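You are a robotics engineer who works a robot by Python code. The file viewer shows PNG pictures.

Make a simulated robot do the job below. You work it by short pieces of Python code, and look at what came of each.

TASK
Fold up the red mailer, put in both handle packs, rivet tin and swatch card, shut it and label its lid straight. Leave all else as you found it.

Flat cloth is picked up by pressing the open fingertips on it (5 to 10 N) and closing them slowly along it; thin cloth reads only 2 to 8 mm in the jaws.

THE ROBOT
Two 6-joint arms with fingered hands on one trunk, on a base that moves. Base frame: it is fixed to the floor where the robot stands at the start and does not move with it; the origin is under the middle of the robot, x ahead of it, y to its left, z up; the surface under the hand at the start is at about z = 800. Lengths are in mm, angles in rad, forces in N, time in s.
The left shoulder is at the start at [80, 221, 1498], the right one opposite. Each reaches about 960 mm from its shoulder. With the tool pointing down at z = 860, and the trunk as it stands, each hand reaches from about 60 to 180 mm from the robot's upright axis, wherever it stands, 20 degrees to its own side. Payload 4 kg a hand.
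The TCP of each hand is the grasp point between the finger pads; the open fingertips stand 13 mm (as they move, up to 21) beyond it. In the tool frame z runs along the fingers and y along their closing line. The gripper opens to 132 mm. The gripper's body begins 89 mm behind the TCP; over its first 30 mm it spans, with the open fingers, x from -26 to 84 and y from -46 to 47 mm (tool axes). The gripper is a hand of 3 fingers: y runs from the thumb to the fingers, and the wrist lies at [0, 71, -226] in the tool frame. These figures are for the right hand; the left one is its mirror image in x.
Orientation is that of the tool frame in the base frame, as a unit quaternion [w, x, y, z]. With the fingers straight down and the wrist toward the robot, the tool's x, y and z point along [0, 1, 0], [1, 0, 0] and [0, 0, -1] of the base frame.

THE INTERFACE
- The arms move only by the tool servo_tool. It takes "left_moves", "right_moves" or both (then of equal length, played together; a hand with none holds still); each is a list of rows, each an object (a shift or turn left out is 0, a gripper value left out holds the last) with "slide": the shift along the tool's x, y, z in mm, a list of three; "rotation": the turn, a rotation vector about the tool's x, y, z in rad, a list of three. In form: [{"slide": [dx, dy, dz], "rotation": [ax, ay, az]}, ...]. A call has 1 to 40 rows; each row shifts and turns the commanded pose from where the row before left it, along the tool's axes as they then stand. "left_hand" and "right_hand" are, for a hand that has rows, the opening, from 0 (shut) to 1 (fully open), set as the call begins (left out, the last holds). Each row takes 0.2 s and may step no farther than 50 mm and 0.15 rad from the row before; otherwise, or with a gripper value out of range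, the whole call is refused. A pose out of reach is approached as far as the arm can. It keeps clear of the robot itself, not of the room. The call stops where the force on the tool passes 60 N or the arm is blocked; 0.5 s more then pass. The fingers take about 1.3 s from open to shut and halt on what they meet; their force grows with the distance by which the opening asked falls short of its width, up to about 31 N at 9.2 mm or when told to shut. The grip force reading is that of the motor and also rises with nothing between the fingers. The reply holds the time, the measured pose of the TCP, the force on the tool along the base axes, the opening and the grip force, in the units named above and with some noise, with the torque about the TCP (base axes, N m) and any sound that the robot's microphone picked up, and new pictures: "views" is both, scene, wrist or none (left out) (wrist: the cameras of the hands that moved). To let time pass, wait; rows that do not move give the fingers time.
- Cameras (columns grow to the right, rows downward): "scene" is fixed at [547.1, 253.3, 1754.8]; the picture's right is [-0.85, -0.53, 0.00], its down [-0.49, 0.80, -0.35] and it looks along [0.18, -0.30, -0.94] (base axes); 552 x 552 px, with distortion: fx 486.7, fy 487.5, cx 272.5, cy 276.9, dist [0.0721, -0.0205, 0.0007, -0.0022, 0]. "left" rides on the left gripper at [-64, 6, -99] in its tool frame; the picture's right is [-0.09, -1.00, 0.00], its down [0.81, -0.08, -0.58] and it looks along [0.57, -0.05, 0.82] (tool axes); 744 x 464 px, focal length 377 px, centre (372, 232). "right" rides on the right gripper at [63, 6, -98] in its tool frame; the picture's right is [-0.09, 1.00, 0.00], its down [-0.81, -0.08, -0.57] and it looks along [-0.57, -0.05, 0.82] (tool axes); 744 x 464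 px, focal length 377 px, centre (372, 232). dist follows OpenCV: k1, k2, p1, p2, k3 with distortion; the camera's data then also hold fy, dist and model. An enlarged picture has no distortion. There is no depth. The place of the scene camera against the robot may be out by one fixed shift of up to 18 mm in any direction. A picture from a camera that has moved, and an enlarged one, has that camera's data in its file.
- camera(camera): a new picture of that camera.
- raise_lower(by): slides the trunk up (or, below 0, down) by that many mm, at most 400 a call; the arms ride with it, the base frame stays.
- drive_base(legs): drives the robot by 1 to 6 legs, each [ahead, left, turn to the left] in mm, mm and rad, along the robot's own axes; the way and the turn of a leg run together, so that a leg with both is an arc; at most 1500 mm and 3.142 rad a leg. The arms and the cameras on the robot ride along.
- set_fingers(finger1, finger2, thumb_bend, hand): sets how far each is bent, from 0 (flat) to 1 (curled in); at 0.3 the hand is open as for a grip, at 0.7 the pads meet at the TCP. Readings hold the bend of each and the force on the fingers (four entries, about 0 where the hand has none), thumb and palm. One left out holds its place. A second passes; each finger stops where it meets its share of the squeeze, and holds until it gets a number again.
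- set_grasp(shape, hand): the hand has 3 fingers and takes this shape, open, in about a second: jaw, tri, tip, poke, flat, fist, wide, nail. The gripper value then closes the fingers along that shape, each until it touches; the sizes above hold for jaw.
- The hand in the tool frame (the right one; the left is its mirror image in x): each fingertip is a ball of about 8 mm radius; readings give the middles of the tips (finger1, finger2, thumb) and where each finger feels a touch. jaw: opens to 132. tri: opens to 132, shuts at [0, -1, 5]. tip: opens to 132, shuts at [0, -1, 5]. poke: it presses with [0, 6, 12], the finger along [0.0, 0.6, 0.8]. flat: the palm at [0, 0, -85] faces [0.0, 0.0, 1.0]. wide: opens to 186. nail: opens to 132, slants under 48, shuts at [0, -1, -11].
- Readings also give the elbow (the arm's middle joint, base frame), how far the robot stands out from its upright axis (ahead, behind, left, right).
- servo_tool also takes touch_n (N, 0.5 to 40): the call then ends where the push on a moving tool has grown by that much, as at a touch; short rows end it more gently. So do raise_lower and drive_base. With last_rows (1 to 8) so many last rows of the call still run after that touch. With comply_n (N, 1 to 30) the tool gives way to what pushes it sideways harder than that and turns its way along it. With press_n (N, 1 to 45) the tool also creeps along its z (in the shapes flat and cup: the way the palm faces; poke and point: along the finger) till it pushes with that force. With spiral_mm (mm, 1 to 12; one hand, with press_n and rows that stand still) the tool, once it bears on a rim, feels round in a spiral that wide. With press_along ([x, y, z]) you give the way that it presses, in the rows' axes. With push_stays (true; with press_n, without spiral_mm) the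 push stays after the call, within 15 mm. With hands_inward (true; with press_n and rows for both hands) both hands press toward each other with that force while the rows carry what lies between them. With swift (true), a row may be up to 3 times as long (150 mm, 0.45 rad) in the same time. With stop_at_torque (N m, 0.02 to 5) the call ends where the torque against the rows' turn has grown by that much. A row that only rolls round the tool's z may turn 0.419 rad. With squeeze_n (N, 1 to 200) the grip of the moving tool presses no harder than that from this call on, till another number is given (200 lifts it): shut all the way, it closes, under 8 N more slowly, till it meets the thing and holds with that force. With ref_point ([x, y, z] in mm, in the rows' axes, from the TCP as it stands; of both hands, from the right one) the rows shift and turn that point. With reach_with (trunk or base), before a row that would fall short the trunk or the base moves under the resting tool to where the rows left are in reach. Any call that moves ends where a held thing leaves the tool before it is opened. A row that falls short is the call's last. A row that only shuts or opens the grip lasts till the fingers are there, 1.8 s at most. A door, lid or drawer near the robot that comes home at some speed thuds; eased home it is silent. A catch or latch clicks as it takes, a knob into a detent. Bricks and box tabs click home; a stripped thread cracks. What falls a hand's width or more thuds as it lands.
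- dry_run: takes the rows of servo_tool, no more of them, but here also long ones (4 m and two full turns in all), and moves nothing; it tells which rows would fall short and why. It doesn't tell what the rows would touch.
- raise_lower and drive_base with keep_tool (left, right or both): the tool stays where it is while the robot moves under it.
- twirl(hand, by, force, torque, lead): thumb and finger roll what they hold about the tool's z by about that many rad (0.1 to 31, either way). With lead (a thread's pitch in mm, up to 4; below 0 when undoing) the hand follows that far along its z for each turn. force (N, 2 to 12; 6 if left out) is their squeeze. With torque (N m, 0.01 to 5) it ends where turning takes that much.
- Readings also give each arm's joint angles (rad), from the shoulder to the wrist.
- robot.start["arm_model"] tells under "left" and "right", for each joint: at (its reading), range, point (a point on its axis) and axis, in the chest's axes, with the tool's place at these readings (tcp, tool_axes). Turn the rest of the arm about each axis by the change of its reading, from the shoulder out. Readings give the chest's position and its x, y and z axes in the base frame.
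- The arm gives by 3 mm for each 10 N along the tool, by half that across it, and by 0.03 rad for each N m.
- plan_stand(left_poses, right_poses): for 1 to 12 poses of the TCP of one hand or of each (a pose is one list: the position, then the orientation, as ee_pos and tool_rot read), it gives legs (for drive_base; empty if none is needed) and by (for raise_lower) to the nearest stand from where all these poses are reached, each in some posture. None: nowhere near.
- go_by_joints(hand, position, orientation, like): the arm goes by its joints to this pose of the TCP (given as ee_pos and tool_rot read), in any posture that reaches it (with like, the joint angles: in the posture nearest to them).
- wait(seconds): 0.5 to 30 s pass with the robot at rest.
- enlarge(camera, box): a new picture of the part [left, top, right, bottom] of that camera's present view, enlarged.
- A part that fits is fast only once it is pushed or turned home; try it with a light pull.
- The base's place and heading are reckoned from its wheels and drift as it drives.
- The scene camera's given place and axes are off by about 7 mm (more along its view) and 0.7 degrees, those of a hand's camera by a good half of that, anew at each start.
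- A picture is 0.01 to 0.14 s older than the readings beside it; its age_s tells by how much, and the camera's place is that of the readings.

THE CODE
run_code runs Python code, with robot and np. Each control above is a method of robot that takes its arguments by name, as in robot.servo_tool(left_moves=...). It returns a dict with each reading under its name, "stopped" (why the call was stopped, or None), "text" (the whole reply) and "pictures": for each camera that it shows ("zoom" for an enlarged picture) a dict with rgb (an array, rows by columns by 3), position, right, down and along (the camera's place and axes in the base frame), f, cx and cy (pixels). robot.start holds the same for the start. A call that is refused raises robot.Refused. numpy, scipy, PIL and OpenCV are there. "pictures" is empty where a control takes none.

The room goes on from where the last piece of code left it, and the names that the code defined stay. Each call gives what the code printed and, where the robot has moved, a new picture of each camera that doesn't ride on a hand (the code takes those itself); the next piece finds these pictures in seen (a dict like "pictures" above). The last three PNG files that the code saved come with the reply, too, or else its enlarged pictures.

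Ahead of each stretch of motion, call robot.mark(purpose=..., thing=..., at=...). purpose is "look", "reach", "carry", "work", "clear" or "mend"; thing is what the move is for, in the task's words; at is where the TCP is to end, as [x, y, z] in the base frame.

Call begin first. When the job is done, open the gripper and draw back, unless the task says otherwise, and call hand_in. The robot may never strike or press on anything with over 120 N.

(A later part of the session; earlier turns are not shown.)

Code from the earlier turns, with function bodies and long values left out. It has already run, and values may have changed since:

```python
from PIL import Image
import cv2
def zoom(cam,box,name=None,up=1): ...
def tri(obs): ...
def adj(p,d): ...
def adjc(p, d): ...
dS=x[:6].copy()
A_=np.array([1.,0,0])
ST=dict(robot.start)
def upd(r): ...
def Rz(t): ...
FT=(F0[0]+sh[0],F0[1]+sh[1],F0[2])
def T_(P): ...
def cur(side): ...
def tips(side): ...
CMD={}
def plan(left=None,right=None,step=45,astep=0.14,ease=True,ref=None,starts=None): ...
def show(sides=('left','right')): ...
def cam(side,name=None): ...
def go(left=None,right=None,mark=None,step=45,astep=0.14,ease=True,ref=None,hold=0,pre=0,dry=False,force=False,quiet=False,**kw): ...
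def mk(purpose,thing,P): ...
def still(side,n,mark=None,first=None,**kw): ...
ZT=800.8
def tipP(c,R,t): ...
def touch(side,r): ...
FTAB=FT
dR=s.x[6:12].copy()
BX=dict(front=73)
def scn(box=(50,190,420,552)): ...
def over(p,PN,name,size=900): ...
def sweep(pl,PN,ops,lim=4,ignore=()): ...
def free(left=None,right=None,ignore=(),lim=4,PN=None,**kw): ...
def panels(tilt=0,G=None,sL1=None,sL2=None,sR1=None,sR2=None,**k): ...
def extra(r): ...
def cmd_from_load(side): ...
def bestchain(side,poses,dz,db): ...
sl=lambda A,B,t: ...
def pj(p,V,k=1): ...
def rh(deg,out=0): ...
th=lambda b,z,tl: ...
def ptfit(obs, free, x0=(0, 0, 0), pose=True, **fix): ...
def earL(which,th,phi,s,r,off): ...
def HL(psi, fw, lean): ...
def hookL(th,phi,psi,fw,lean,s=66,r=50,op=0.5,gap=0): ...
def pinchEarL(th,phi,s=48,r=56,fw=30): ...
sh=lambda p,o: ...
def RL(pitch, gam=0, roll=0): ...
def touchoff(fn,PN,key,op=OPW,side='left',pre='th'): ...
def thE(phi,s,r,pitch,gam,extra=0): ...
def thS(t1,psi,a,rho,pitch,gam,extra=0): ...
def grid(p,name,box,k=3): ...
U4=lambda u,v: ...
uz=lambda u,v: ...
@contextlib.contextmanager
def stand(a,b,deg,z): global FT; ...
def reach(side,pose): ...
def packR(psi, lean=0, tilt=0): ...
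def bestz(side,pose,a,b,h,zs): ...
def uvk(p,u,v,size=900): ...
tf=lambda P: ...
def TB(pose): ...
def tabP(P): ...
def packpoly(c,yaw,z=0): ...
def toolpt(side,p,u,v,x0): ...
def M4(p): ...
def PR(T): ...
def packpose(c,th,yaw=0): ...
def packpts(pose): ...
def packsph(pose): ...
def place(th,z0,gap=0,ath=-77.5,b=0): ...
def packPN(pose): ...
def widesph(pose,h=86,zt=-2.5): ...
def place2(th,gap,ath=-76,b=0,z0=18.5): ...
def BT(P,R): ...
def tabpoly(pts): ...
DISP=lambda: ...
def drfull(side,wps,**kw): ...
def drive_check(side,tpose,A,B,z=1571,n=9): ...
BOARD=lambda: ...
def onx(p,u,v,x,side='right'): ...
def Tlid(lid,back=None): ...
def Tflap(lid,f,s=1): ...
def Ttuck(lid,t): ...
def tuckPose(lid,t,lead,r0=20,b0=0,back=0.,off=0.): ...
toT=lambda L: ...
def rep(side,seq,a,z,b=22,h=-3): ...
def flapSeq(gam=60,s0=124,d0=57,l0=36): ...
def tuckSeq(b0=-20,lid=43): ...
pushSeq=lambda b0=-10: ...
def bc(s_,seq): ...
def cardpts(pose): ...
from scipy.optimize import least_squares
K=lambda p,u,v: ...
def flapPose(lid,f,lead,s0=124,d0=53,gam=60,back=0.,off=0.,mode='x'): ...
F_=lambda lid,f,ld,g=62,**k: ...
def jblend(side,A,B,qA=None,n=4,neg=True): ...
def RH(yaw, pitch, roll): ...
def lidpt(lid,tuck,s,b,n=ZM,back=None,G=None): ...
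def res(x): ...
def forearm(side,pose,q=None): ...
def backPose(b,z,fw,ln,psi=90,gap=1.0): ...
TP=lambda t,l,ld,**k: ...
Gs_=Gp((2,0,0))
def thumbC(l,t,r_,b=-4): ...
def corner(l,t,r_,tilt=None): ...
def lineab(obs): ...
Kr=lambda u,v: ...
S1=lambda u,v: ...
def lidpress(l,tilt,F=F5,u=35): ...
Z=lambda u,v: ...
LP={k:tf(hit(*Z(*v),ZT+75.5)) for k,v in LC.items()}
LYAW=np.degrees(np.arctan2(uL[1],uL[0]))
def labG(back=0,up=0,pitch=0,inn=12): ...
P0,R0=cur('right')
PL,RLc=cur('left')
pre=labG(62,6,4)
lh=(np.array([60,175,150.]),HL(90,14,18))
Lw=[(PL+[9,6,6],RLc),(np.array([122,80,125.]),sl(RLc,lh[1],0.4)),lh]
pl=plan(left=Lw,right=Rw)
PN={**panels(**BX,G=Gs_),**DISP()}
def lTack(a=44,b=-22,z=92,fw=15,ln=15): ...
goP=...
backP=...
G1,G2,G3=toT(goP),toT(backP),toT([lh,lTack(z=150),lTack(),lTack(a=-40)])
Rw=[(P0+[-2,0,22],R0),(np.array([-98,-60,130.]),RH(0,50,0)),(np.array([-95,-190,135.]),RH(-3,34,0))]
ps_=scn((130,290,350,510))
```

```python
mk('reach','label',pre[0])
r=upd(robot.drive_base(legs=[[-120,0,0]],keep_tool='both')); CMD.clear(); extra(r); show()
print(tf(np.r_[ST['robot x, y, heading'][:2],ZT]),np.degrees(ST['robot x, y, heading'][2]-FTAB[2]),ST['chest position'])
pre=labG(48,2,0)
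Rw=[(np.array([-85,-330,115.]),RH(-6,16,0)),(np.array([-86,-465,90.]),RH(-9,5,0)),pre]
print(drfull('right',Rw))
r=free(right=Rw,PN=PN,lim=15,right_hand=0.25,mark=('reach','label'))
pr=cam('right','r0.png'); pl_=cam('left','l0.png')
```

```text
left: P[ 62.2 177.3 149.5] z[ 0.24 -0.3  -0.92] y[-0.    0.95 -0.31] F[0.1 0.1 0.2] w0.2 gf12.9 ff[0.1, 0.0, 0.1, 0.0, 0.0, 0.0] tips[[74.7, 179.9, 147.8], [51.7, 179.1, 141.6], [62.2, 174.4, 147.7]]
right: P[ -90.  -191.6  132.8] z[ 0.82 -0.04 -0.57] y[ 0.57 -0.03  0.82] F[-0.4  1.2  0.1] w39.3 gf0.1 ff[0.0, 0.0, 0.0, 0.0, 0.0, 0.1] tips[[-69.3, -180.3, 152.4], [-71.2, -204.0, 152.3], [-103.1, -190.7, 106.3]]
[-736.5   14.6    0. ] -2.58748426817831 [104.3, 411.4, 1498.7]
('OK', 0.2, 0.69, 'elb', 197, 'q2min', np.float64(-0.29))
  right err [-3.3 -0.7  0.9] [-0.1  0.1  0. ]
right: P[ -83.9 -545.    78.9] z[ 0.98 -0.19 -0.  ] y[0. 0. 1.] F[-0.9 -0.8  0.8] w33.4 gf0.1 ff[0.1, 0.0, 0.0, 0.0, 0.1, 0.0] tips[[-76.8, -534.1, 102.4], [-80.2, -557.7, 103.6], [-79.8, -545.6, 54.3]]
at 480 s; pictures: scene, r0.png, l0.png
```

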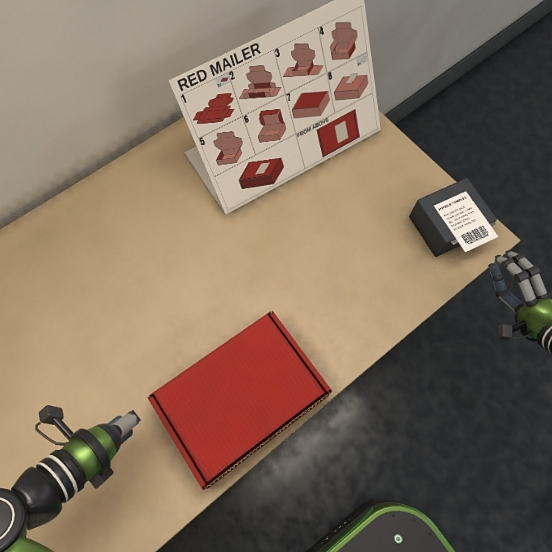

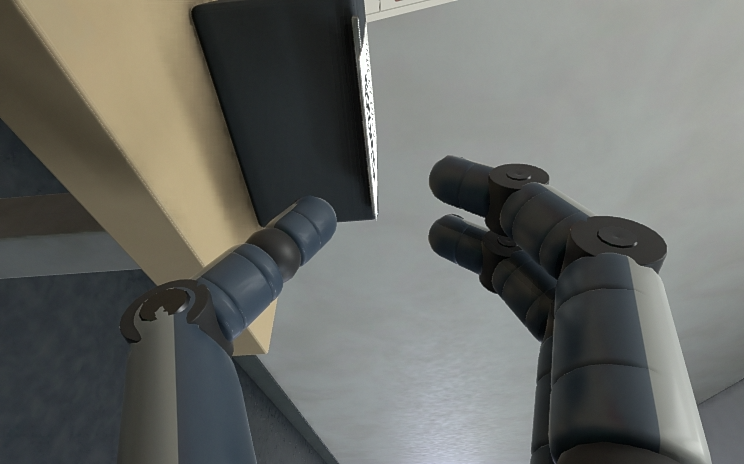

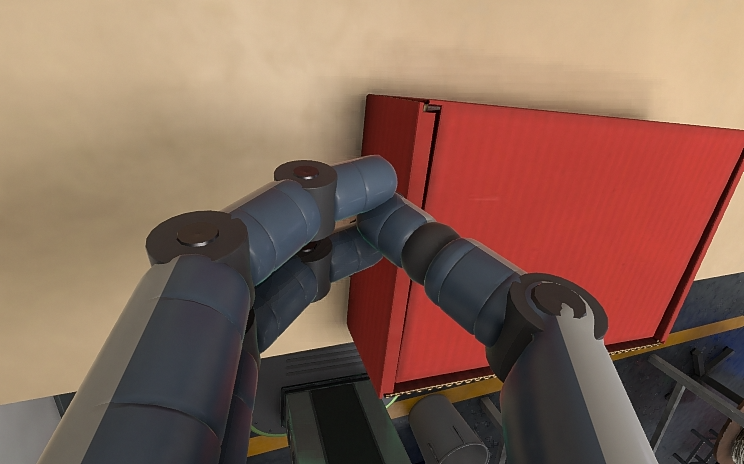

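```python
CMD.clear(); show()
zr=adjc(zoom('right',[290,0,450,240]),dR); Image.fromarray(cv2.resize(zr['rgb'],None,fx=2,fy=2,interpolation=cv2.INTER_CUBIC)).save('z1.png')
LPN={'label':tabpoly([LP[k] for k in('farL','farR','nearR','nearL')])}
over(zr,LPN,'z2.png',1488)
zs=adj(zoom('scene',[440,180,552,300]),dS); Image.fromarray(zs['rgb']).resize((1104,1104),Image.LANCZOS).save('z3.png')
```

```text
left: P[ 62.2 176.5 148.9] z[ 0.24 -0.3  -0.92] y[-0.    0.95 -0.31] F[-0.2 -0.8 -0.1] w0.2 gf13.5 ff[0.0, 0.1, 0.0, 0.0, 0.0, 0.1] tips[[74.8, 179.0, 147.2], [51.8, 178.3, 141.0], [62.3, 173.6, 147.0]]
right: P[ -83.9 -545.    78.9] z[ 0.98 -0.19 -0.  ] y[0. 0. 1.] F[-0.9 -0.8  0.8] w33.4 gf0.1 ff[0.1, 0.0, 0.0, 0.0, 0.1, 0.0] tips[[-76.8, -534.1, 102.4], [-80.2, -557.7, 103.6], [-79.8, -545.6, 54.3]]
at 483 s; pictures: z1.png, z2.png, z3.png
```

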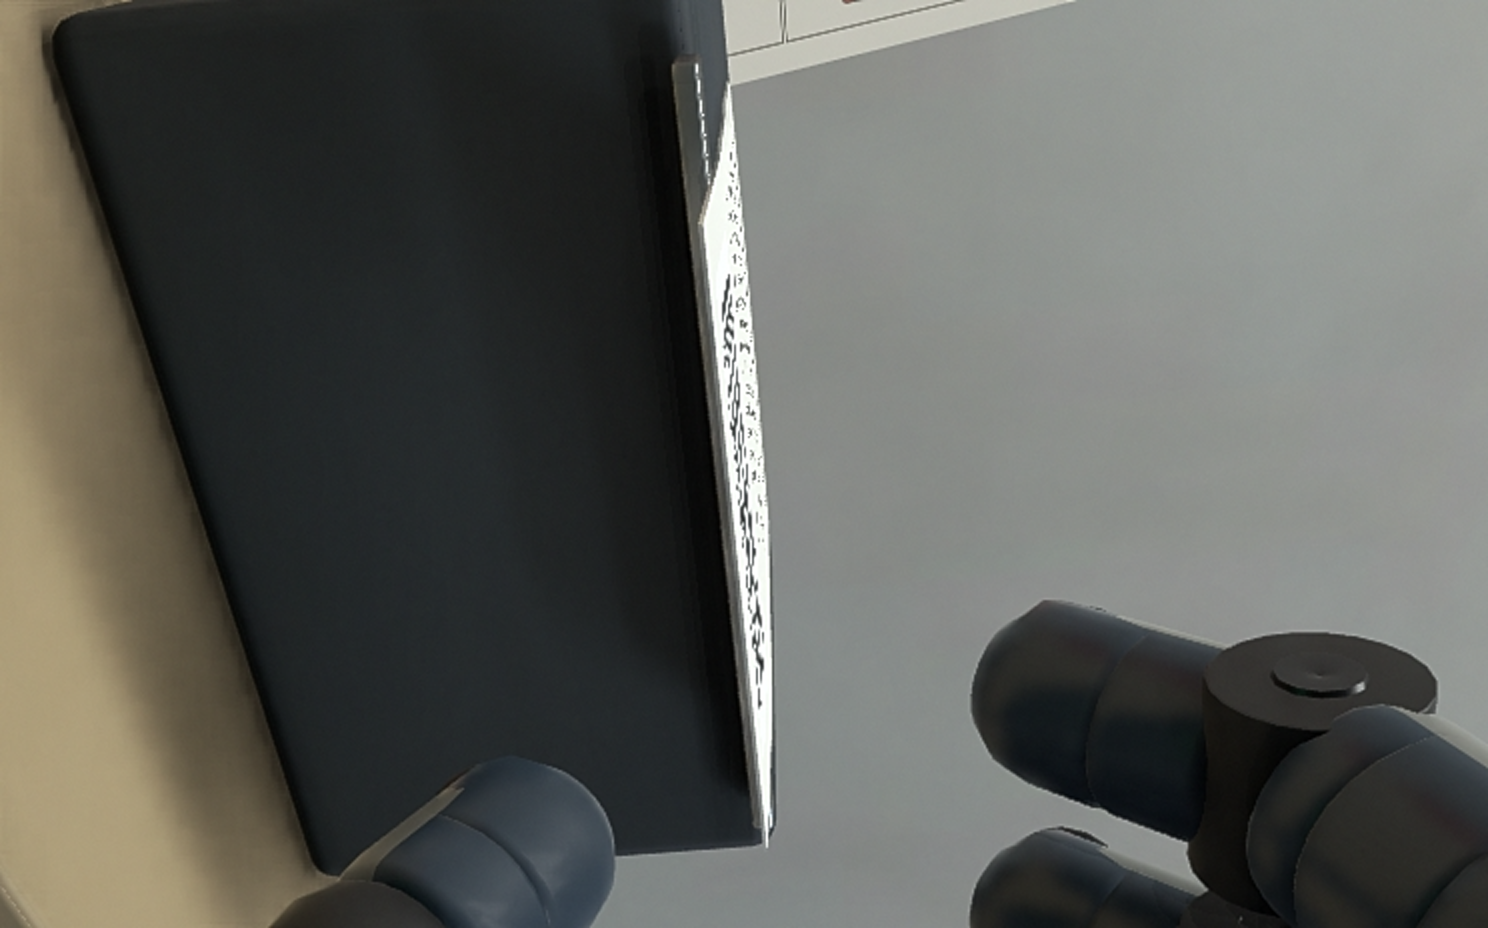

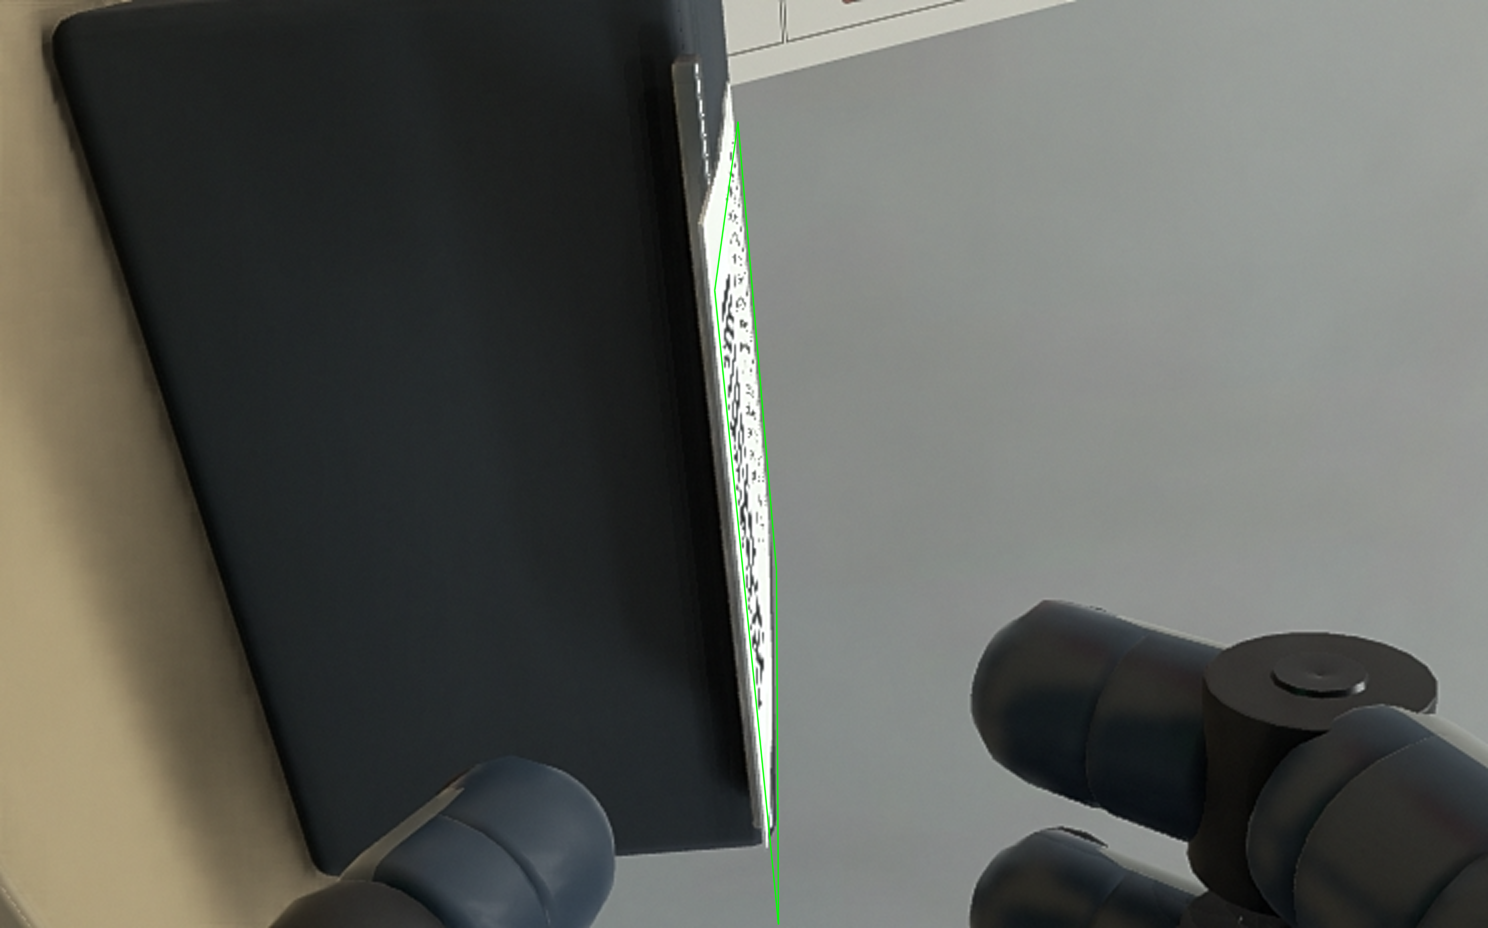

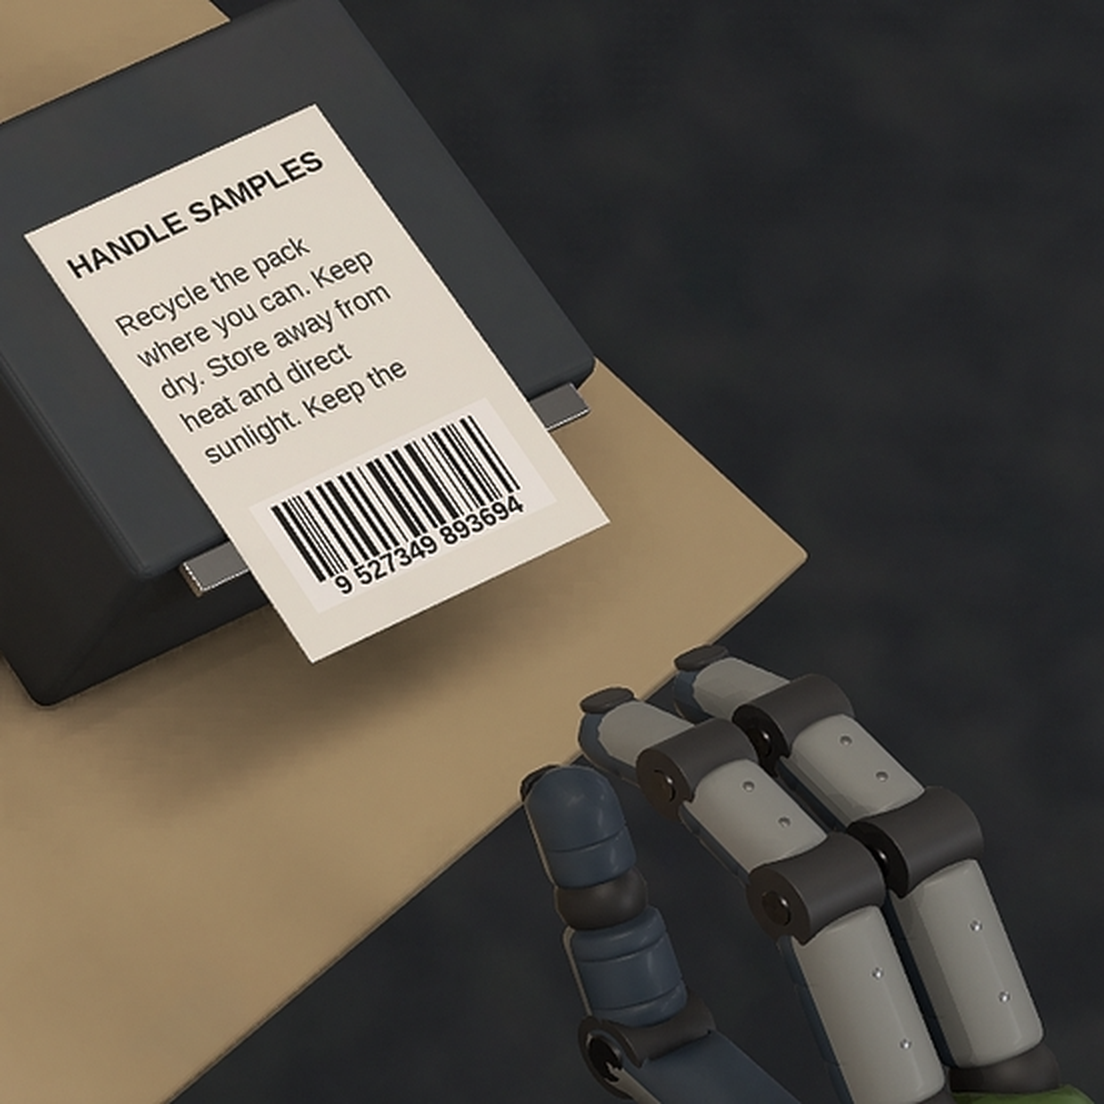

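```python
Kr=lambda u,v: uvk(zr,u,v,1488); Z=lambda u,v: uvk(zs,u,v,1104)
for k,a_,b_ in (('nearL',(701,223),(313,662)),('nearR',(767,848),(610,521)),('farL',(729,82),(24,235)),('plateL',(696,60),(200,590)),('plateR',(759,826),(589,411))):
    Pw,e=tri([Kr(*a_),Z(*b_)]); print(k,T_(Pw).round(1),np.round(e,1))
tp=tips('right'); print('tips in scene px',pj(zs,tp,1104/552).round(0))
print('model',LPN['label'].round(1))
def labcorners(x): 
    R=Rz(np.radians(x[3])); return np.array([np.array(x[:3])+R@[u,v,0] for u,v in((0,38.2),(0,-38.2),(115.2,38.2),(115.2,-38.2))])
def res(x):
    c=labcorners(x); o=list((pj(zr,c[:3],2)-[(701,223),(767,848),(729,82)]).ravel())
    return o+[(x[3]-(LYAW-np.degrees(FT[2]-FTAB[2])))*15]
s=least_squares(res,[-40,-550,75,-10.7]); print(s.x.round(1),s.fun.round(1))
```

```text
nearL [ -33.3 -510.9   76.2] [2.9 2.9]
nearR [ -44.9 -584.6   76.7] [4.6 4.6]
farL [  79.6 -532.3   75.9] [2.6 2.6]
plateL [  -6.9 -504.    75.7] [2.3 2.3]
plateR [ -23.  -601.3   74.5] [4.8 4.8]
tips in scene px [[574. 711.]
 [671. 659.]
 [531. 780.]]
model [[  79.5 -535.7   75.5]
 [  65.4 -611.1   75.5]
 [ -47.6 -589.6   75.5]
 [ -34.1 -514.2   75.5]]
[ -28.8 -549.9   74.3  -10.6] [ 0.8 -1.5 -1.1  0.4  0.1  1.9  1.9]
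at 483 s; pictures: none, as the robot has not moved
```

```python
LX=s.x.copy(); uB=Rz(np.radians(LX[3]))@A_
def labG(back=0,up=0,pitch=0,inn=13): return tipP(LX[:3]+uB*(inn-back)+[0,0,up],RH(LX[3],pitch,0),(0,-0.5,4.5))
g=labG()
r=go(right=[g],step=22,right_hand=0.16,mark=('reach','label'))
zr=adjc(zoom('right',[290,60,470,300],'z1.png'),dR)
```

```text
right err [ 0.4 -1.3  0.2] [-0.1  0.2 -0.3]
right: P[ -20.  -552.8   75. ] z[ 0.98 -0.19 -0.  ] y[0. 0. 1.] F[1.4 0.6 0.5] w21.4 gf0.2 ff[0.0, 0.0, 0.0, 0.0, 0.0, 0.0] tips[[-12.4, -541.9, 93.7], [-17.6, -565.2, 93.6], [-15.4, -553.2, 56.4]]
at 487 s; pictures: scene, z1.png
```

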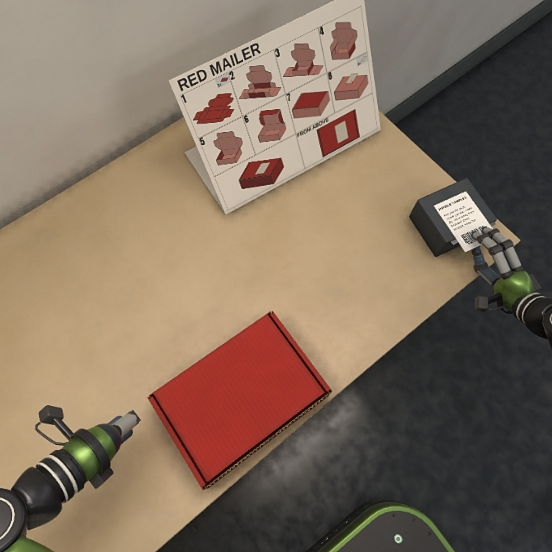

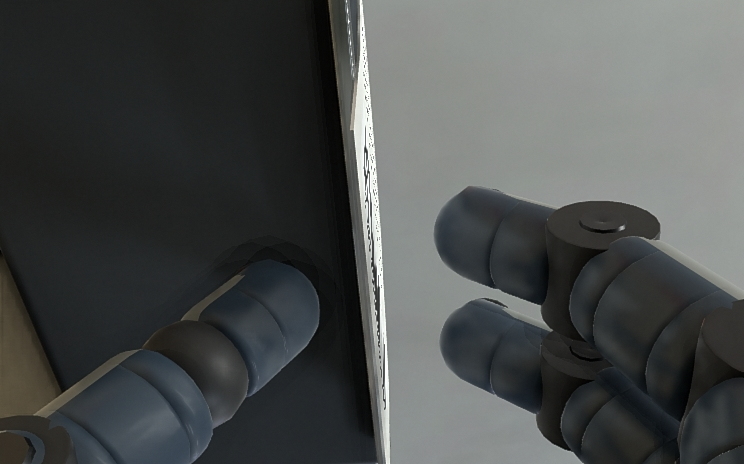

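```python
r=still('right',3,right_hand=0,squeeze_n=16,mark=('reach','label')); print(touch('right',r),ST['right_fingertips'])
zr=adjc(zoom('right',[290,20,470,330],'z1.png'),dR)
zs=adj(zoom('scene',[420,170,532,290]),dS); Image.fromarray(zs['rgb']).resize((1104,1104),Image.LANCZOS).save('z3.png')
```

```text
right: P[ -18.9 -551.7   75.7] z[ 0.98 -0.19 -0.  ] y[0. 0. 1.] F[ 2.7 -0.6  1. ] w0.0 gf16.0 ff[7.0, 6.7, 0.1, 0.0, 11.5, 0.0] tips[[-10.9, -541.5, 81.8], [-16.0, -564.3, 80.5], [-15.5, -552.6, 68.6]]
[([-10.8, -540.5, 75.7], [0.1, 1.0, -6.1]), ([-16.5, -564.2, 74.6], [-0.5, 0.1, -5.9]), ([-15.4, -551.6, 74.5], [0.1, 1.0, 5.9])] [[11.6, 6.1, 5.9], [-11.8, 4.8, 5.2], [-0.2, -7.1, 3.5]]
at 489 s; pictures: scene, z1.png, z3.png
```

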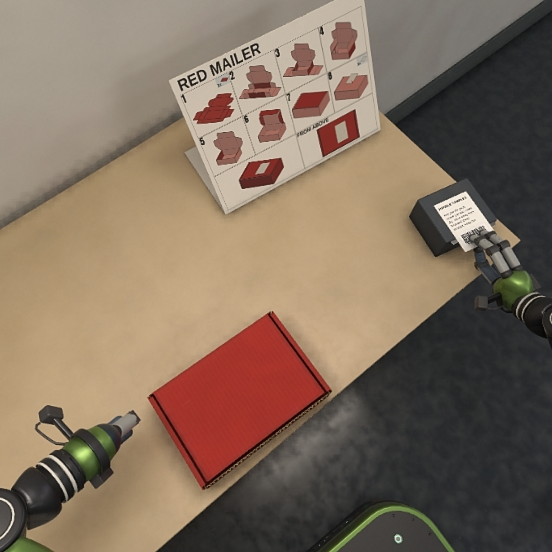

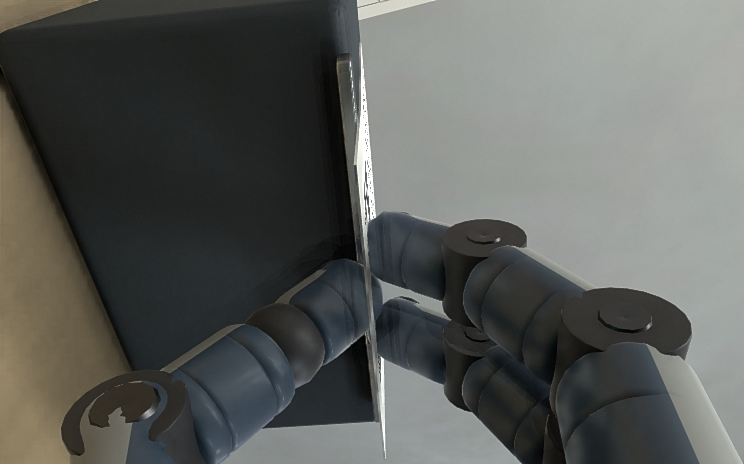

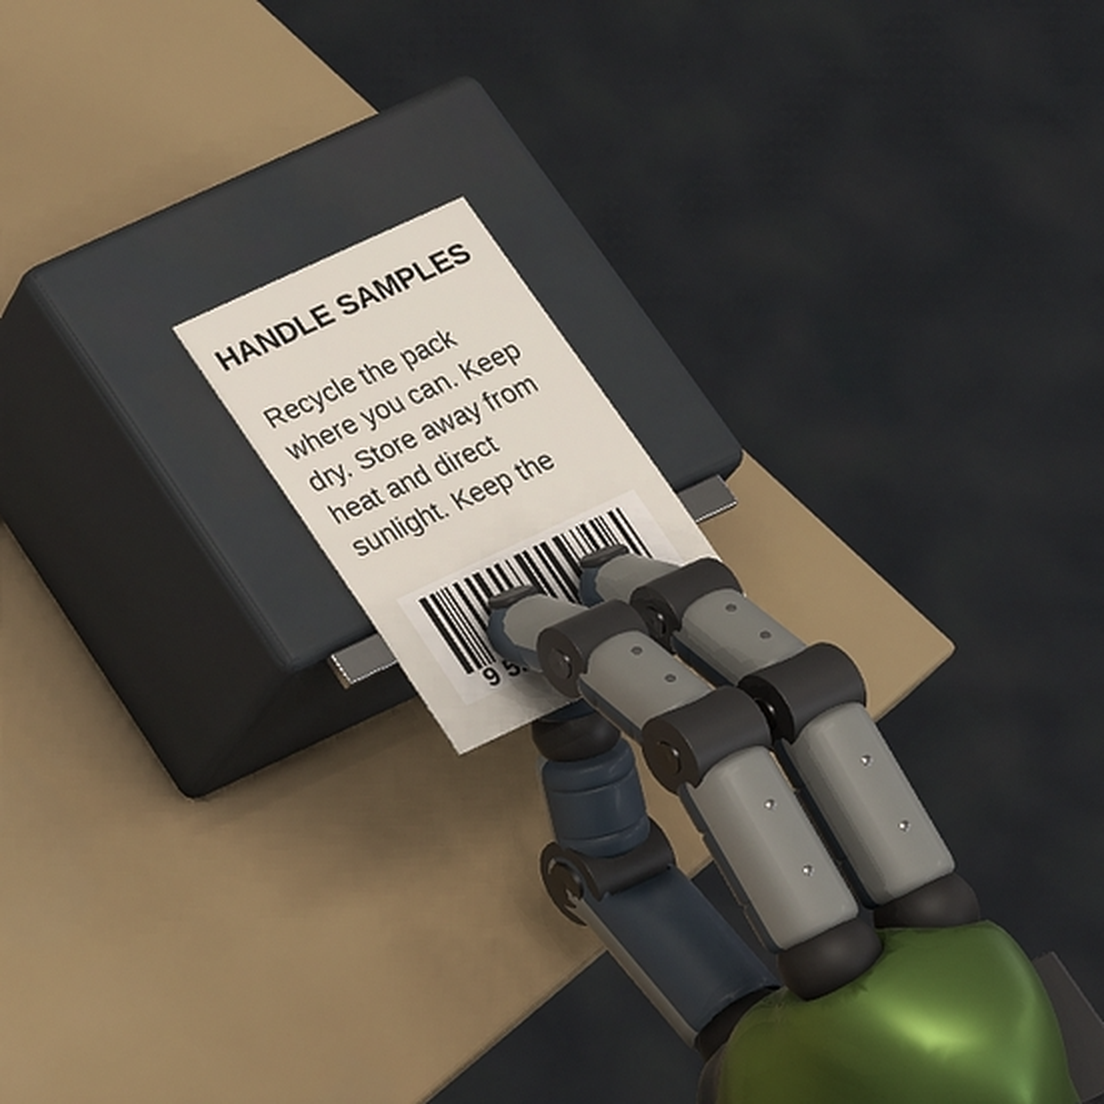

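```python
r=go(right=[labG(14,3,0),labG(32,14,-2)],step=7,touch_n=10,mark=('carry','label')); print(touch('right',r))
zr=adjc(zoom('right',[270,0,490,330],'z1.png'),dR)
zs=adj(zoom('scene',[420,170,532,290]),dS); Image.fromarray(zs['rgb']).resize((1104,1104),Image.LANCZOS).save('z3.png')
```

```text
right err [ 30.   -5.8 -11.9] [-0.1  1.8 -0.2]
 >> ["stopped in row 4 (right hand): the force on the tool changed by as much as was asked; the commanded pose now lies on the row's line, as far along as the tool got"]
right: P[ -22.  -551.4   76.7] z[ 0.98 -0.19  0.  ] y[-0.    0.01  1.  ] F[-3.5  0.2  1.3] w0.0 gf15.8 ff[8.1, 8.2, 0.0, 0.0, 15.3, 0.0] tips[[-14.0, -541.1, 82.7], [-19.1, -564.0, 81.6], [-19.8, -551.4, 69.9]]
[([-16.2, -540.6, 76.5], [-2.2, 0.5, -6.2]), ([-20.5, -563.5, 76.9], [-1.4, 0.4, -4.7]), ([-19.5, -551.3, 75.5], [0.3, 0.1, 5.6])]
at 493 s; pictures: scene, z1.png, z3.png
```

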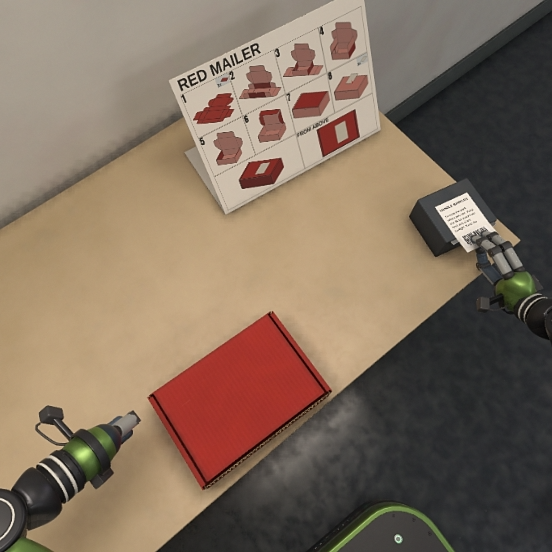

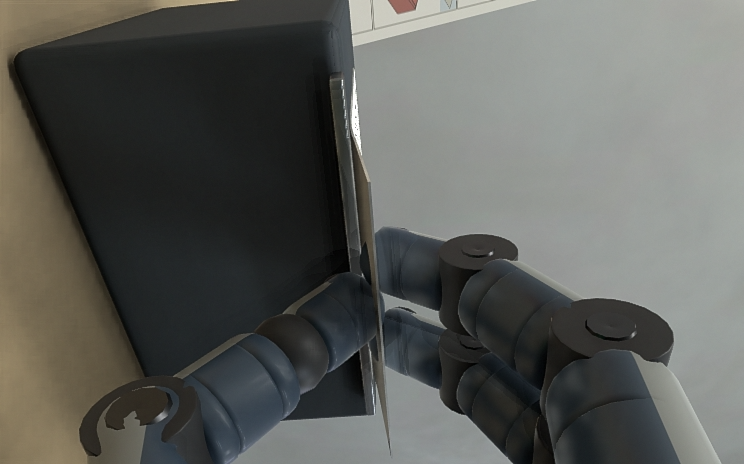

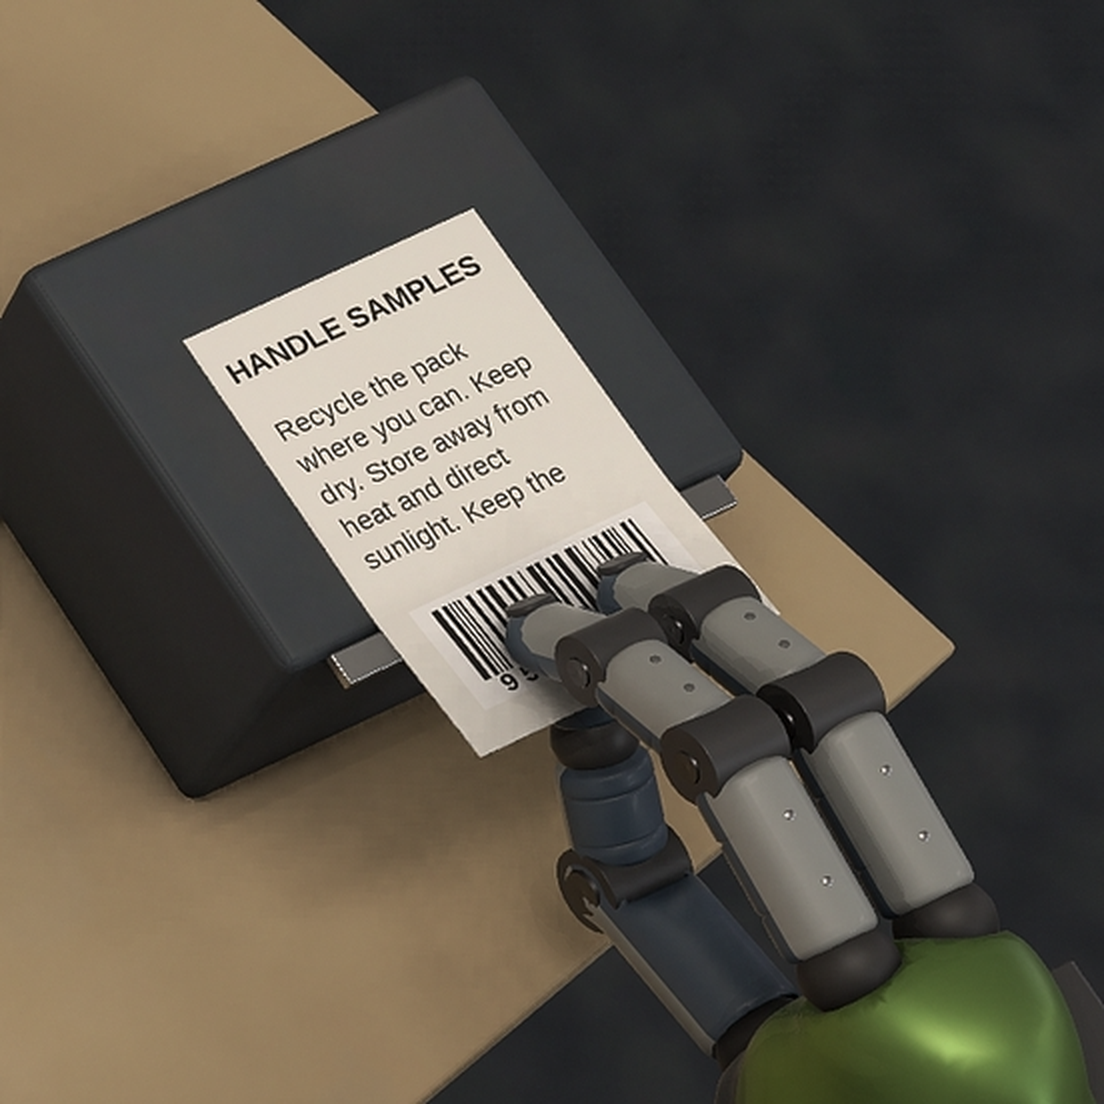

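```python
cmd_from_load('right')
def peel(da,dz,pitch): return labG(3-da,1+dz,pitch)
r=go(right=[peel(1.5,8,8),peel(6,24,20)],step=5,astep=0.05,touch_n=9,mark=('work','label')); print(touch('right',r))
zr=adjc(zoom('right',[200,0,500,330],'z1.png'),dR)
zs=adj(zoom('scene',[420,170,532,290]),dS); Image.fromarray(zs['rgb']).resize((1104,1104),Image.LANCZOS).save('z3.png')
```

```text
right err [ 0.5 -0.8  0.1] [ 0.2 -0.1  0. ]
right: P[ -16.6 -553.   101.4] z[ 0.92 -0.17 -0.34] y[ 0.33 -0.07  0.94] F[-0.1 -0.1 -0.1] w0.0 gf15.5 ff[7.2, 7.1, 0.1, 0.0, 14.1, 0.0] tips[[-9.1, -542.5, 105.3], [-14.5, -566.0, 104.0], [-17.1, -553.0, 92.3]]
[([-10.8, -541.5, 98.7], [-1.7, 1.0, -6.7]), ([-15.1, -565.4, 99.1], [-0.6, 0.6, -4.9]), ([-13.3, -553.4, 99.4], [3.9, -0.3, 7.1])]
at 499 s; pictures: scene, z1.png, z3.png
```

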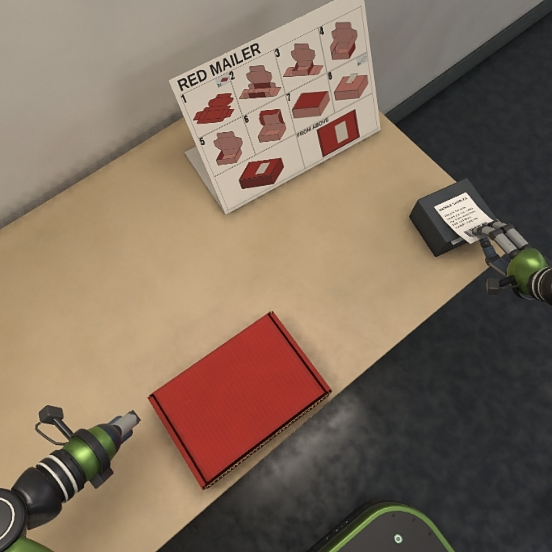

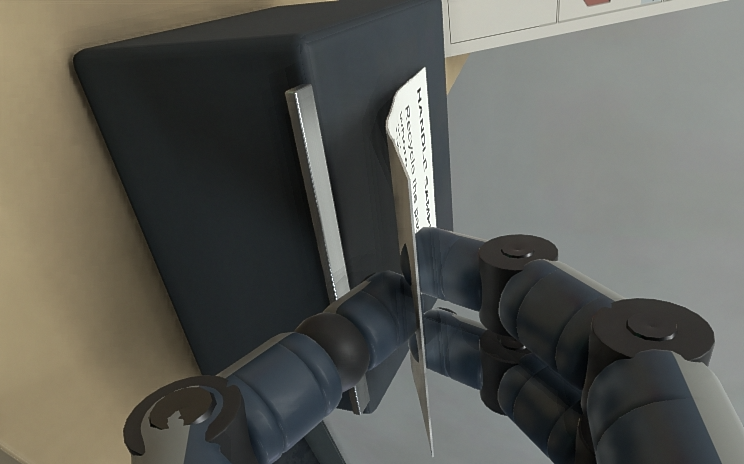

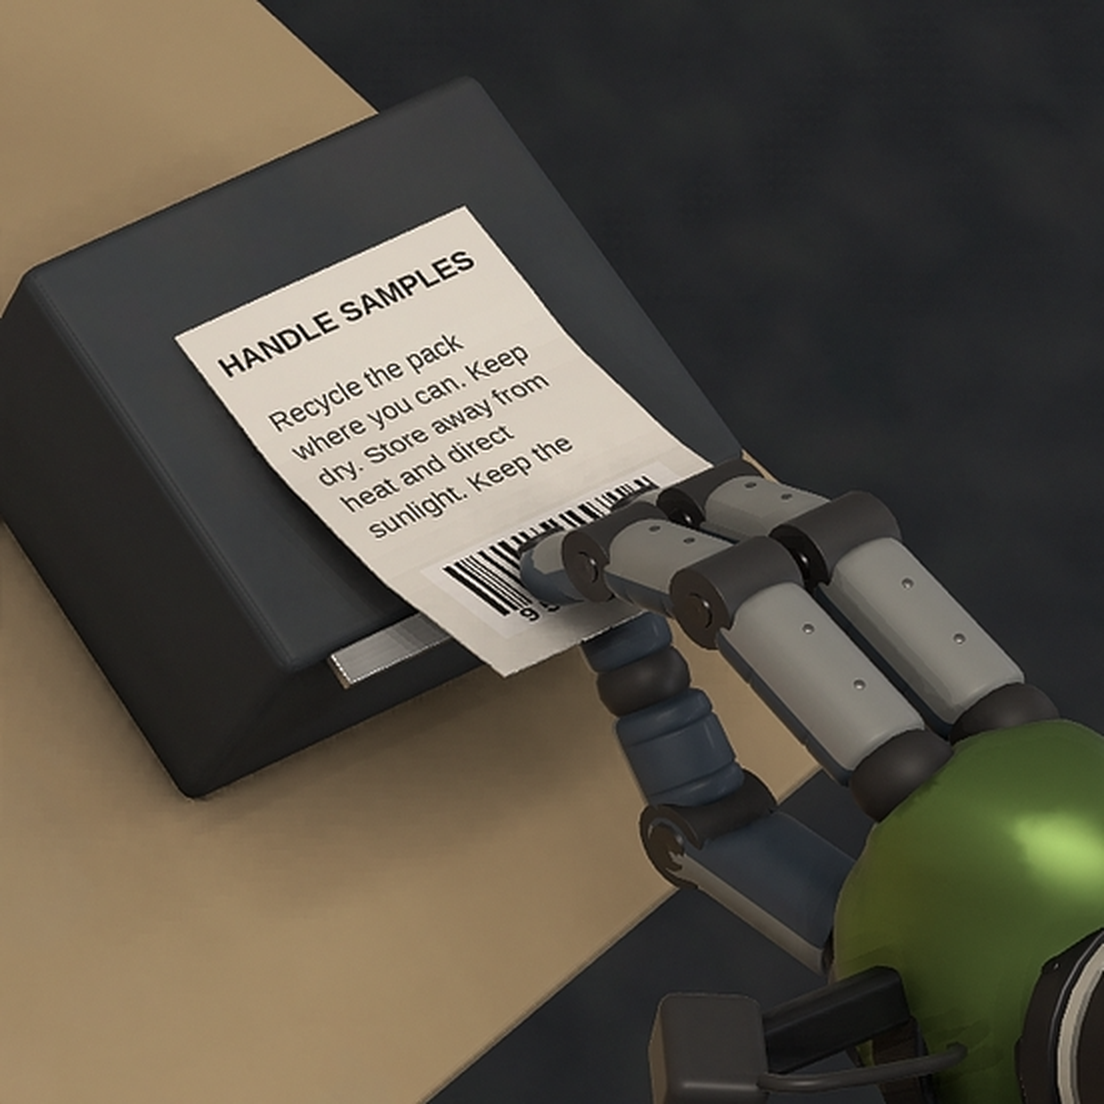

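```python
r=go(right=[peel(10,50,24),peel(4,92,16)],step=9,astep=0.06,touch_n=7,mark=('carry','label')); print(touch('right',r))
pr=cam('right','r0.png')
zs=adj(zoom('scene',[420,150,552,290]),dS); Image.fromarray(zs['rgb']).resize((1104,1104),Image.LANCZOS).save('z3.png')
```

```text
right err [0.9 1.2 0.1] [ 0.2  0.2 -0.1]
right: P[ -18.2 -550.6  169.1] z[ 0.94 -0.18 -0.28] y[ 0.27 -0.05  0.96] F[-0.3  1.  -0.7] w0.0 gf16.0 ff[7.0, 7.1, 0.1, 0.1, 14.1, 0.1] tips[[-11.6, -540.1, 172.2], [-16.3, -563.6, 172.0], [-18.2, -550.8, 160.0]]
[([-12.1, -539.8, 167.4], [-0.5, 0.3, -4.8]), ([-17.2, -563.1, 167.3], [-0.9, 0.5, -4.7]), ([-15.4, -550.9, 166.5], [2.7, -0.1, 6.5])]
at 505 s; pictures: scene, r0.png, z3.png
```

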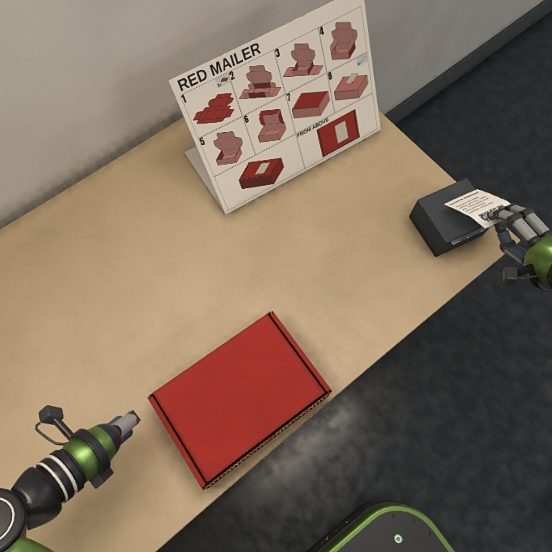

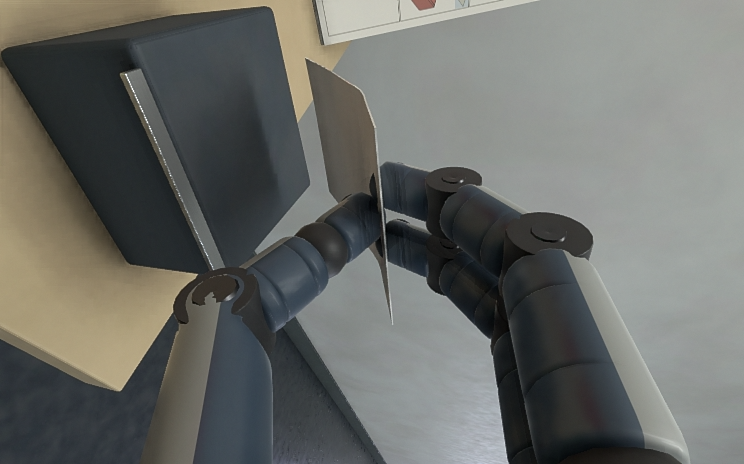

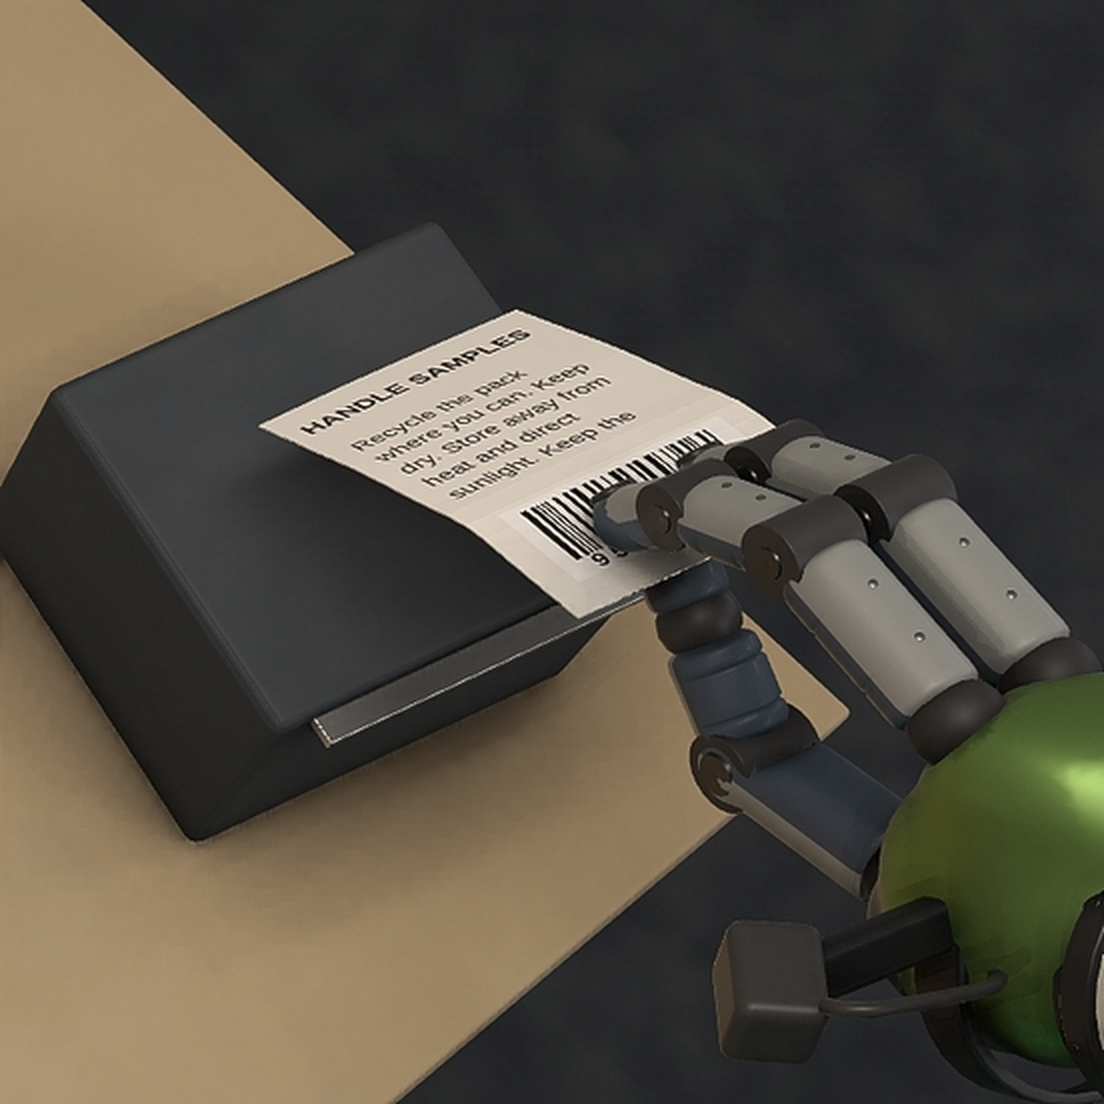

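```python
zr=adjc(zoom('right',[250,30,450,340]),dR); Image.fromarray(cv2.resize(zr['rgb'],None,fx=2,fy=2,interpolation=cv2.INTER_CUBIC)).save('z1.png')
P,R=cur('right')
for k,uv,x in (('farL',(306,59),38.2),('h1L',(363,93),38.2),('nearL',(375.5,127),38.2),('nearR',(392.5,325),-38.2),('farR',(329,192),-38.2)):
    t=onx(pr,*uv,x); print(k,t,(P+R@t).round(1))
```

```text
farL [ 38.2 -30.7  92.6] [  67.9 -527.8  113.9]
h1L [38.2 -0.6 20.4] [   8.  -516.6  163. ]
nearL [ 38.2   3.6 -13.2] [ -22.6 -510.9  176.4]
nearR [-38.2   3.3 -11.8] [ -35.5 -586.2  175.4]
farR [-38.2 -31.8  96.3] [  56.9 -603.4  111.6]
at 507 s; pictures: z1.png
```

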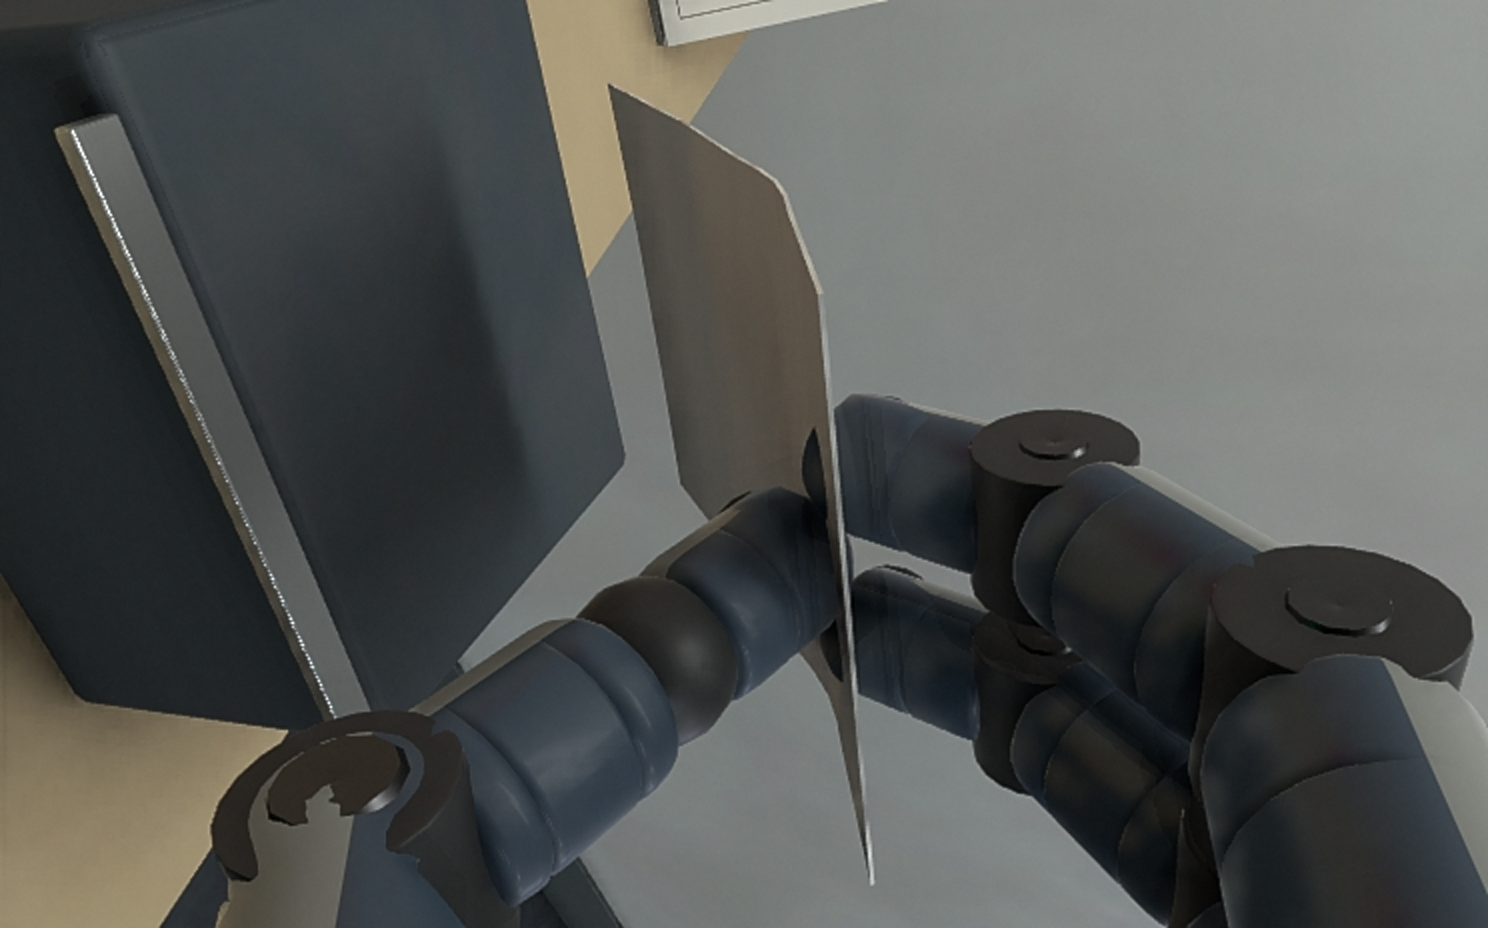

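```python
Rw=[(np.array([-40,-400,173.]),RH(-7,13,0)),(np.array([-44,-200,172.]),RH(-2,11,0)),(np.array([-38,-22,162.]),RH(0,10,0))]
print(drfull('right',Rw,step=38))
r=free(right=Rw,PN=PN,lim=20,step=38,mark=('carry','label'))
pr=cam('right','r0.png'); pl_=cam('left','l0.png'); ps_=scn((130,290,350,510)); Image.fromarray(ps_['rgb']).resize((1104,1104),Image.LANCZOS).save('z1.png')
```

```text
('OK', 0.0, 0.75, 'elb', 211, 'q2min', np.float64(-0.25))
  right err [0.4 0.9 2.8] [0.2 0.4 0. ]
right: P[-37.6 -21.1 164.8] z[ 0.98  0.   -0.18] y[ 0.18 -0.    0.98] F[ 0.6  0.2 -0.7] w0.0 gf16.0 ff[7.3, 7.3, 0.0, 0.0, 14.3, 0.1] tips[[-33.4, -9.6, 168.3], [-33.6, -33.5, 168.1], [-36.6, -21.2, 155.8]]
at 514 s; pictures: scene, r0.png, l0.png, z1.png
```

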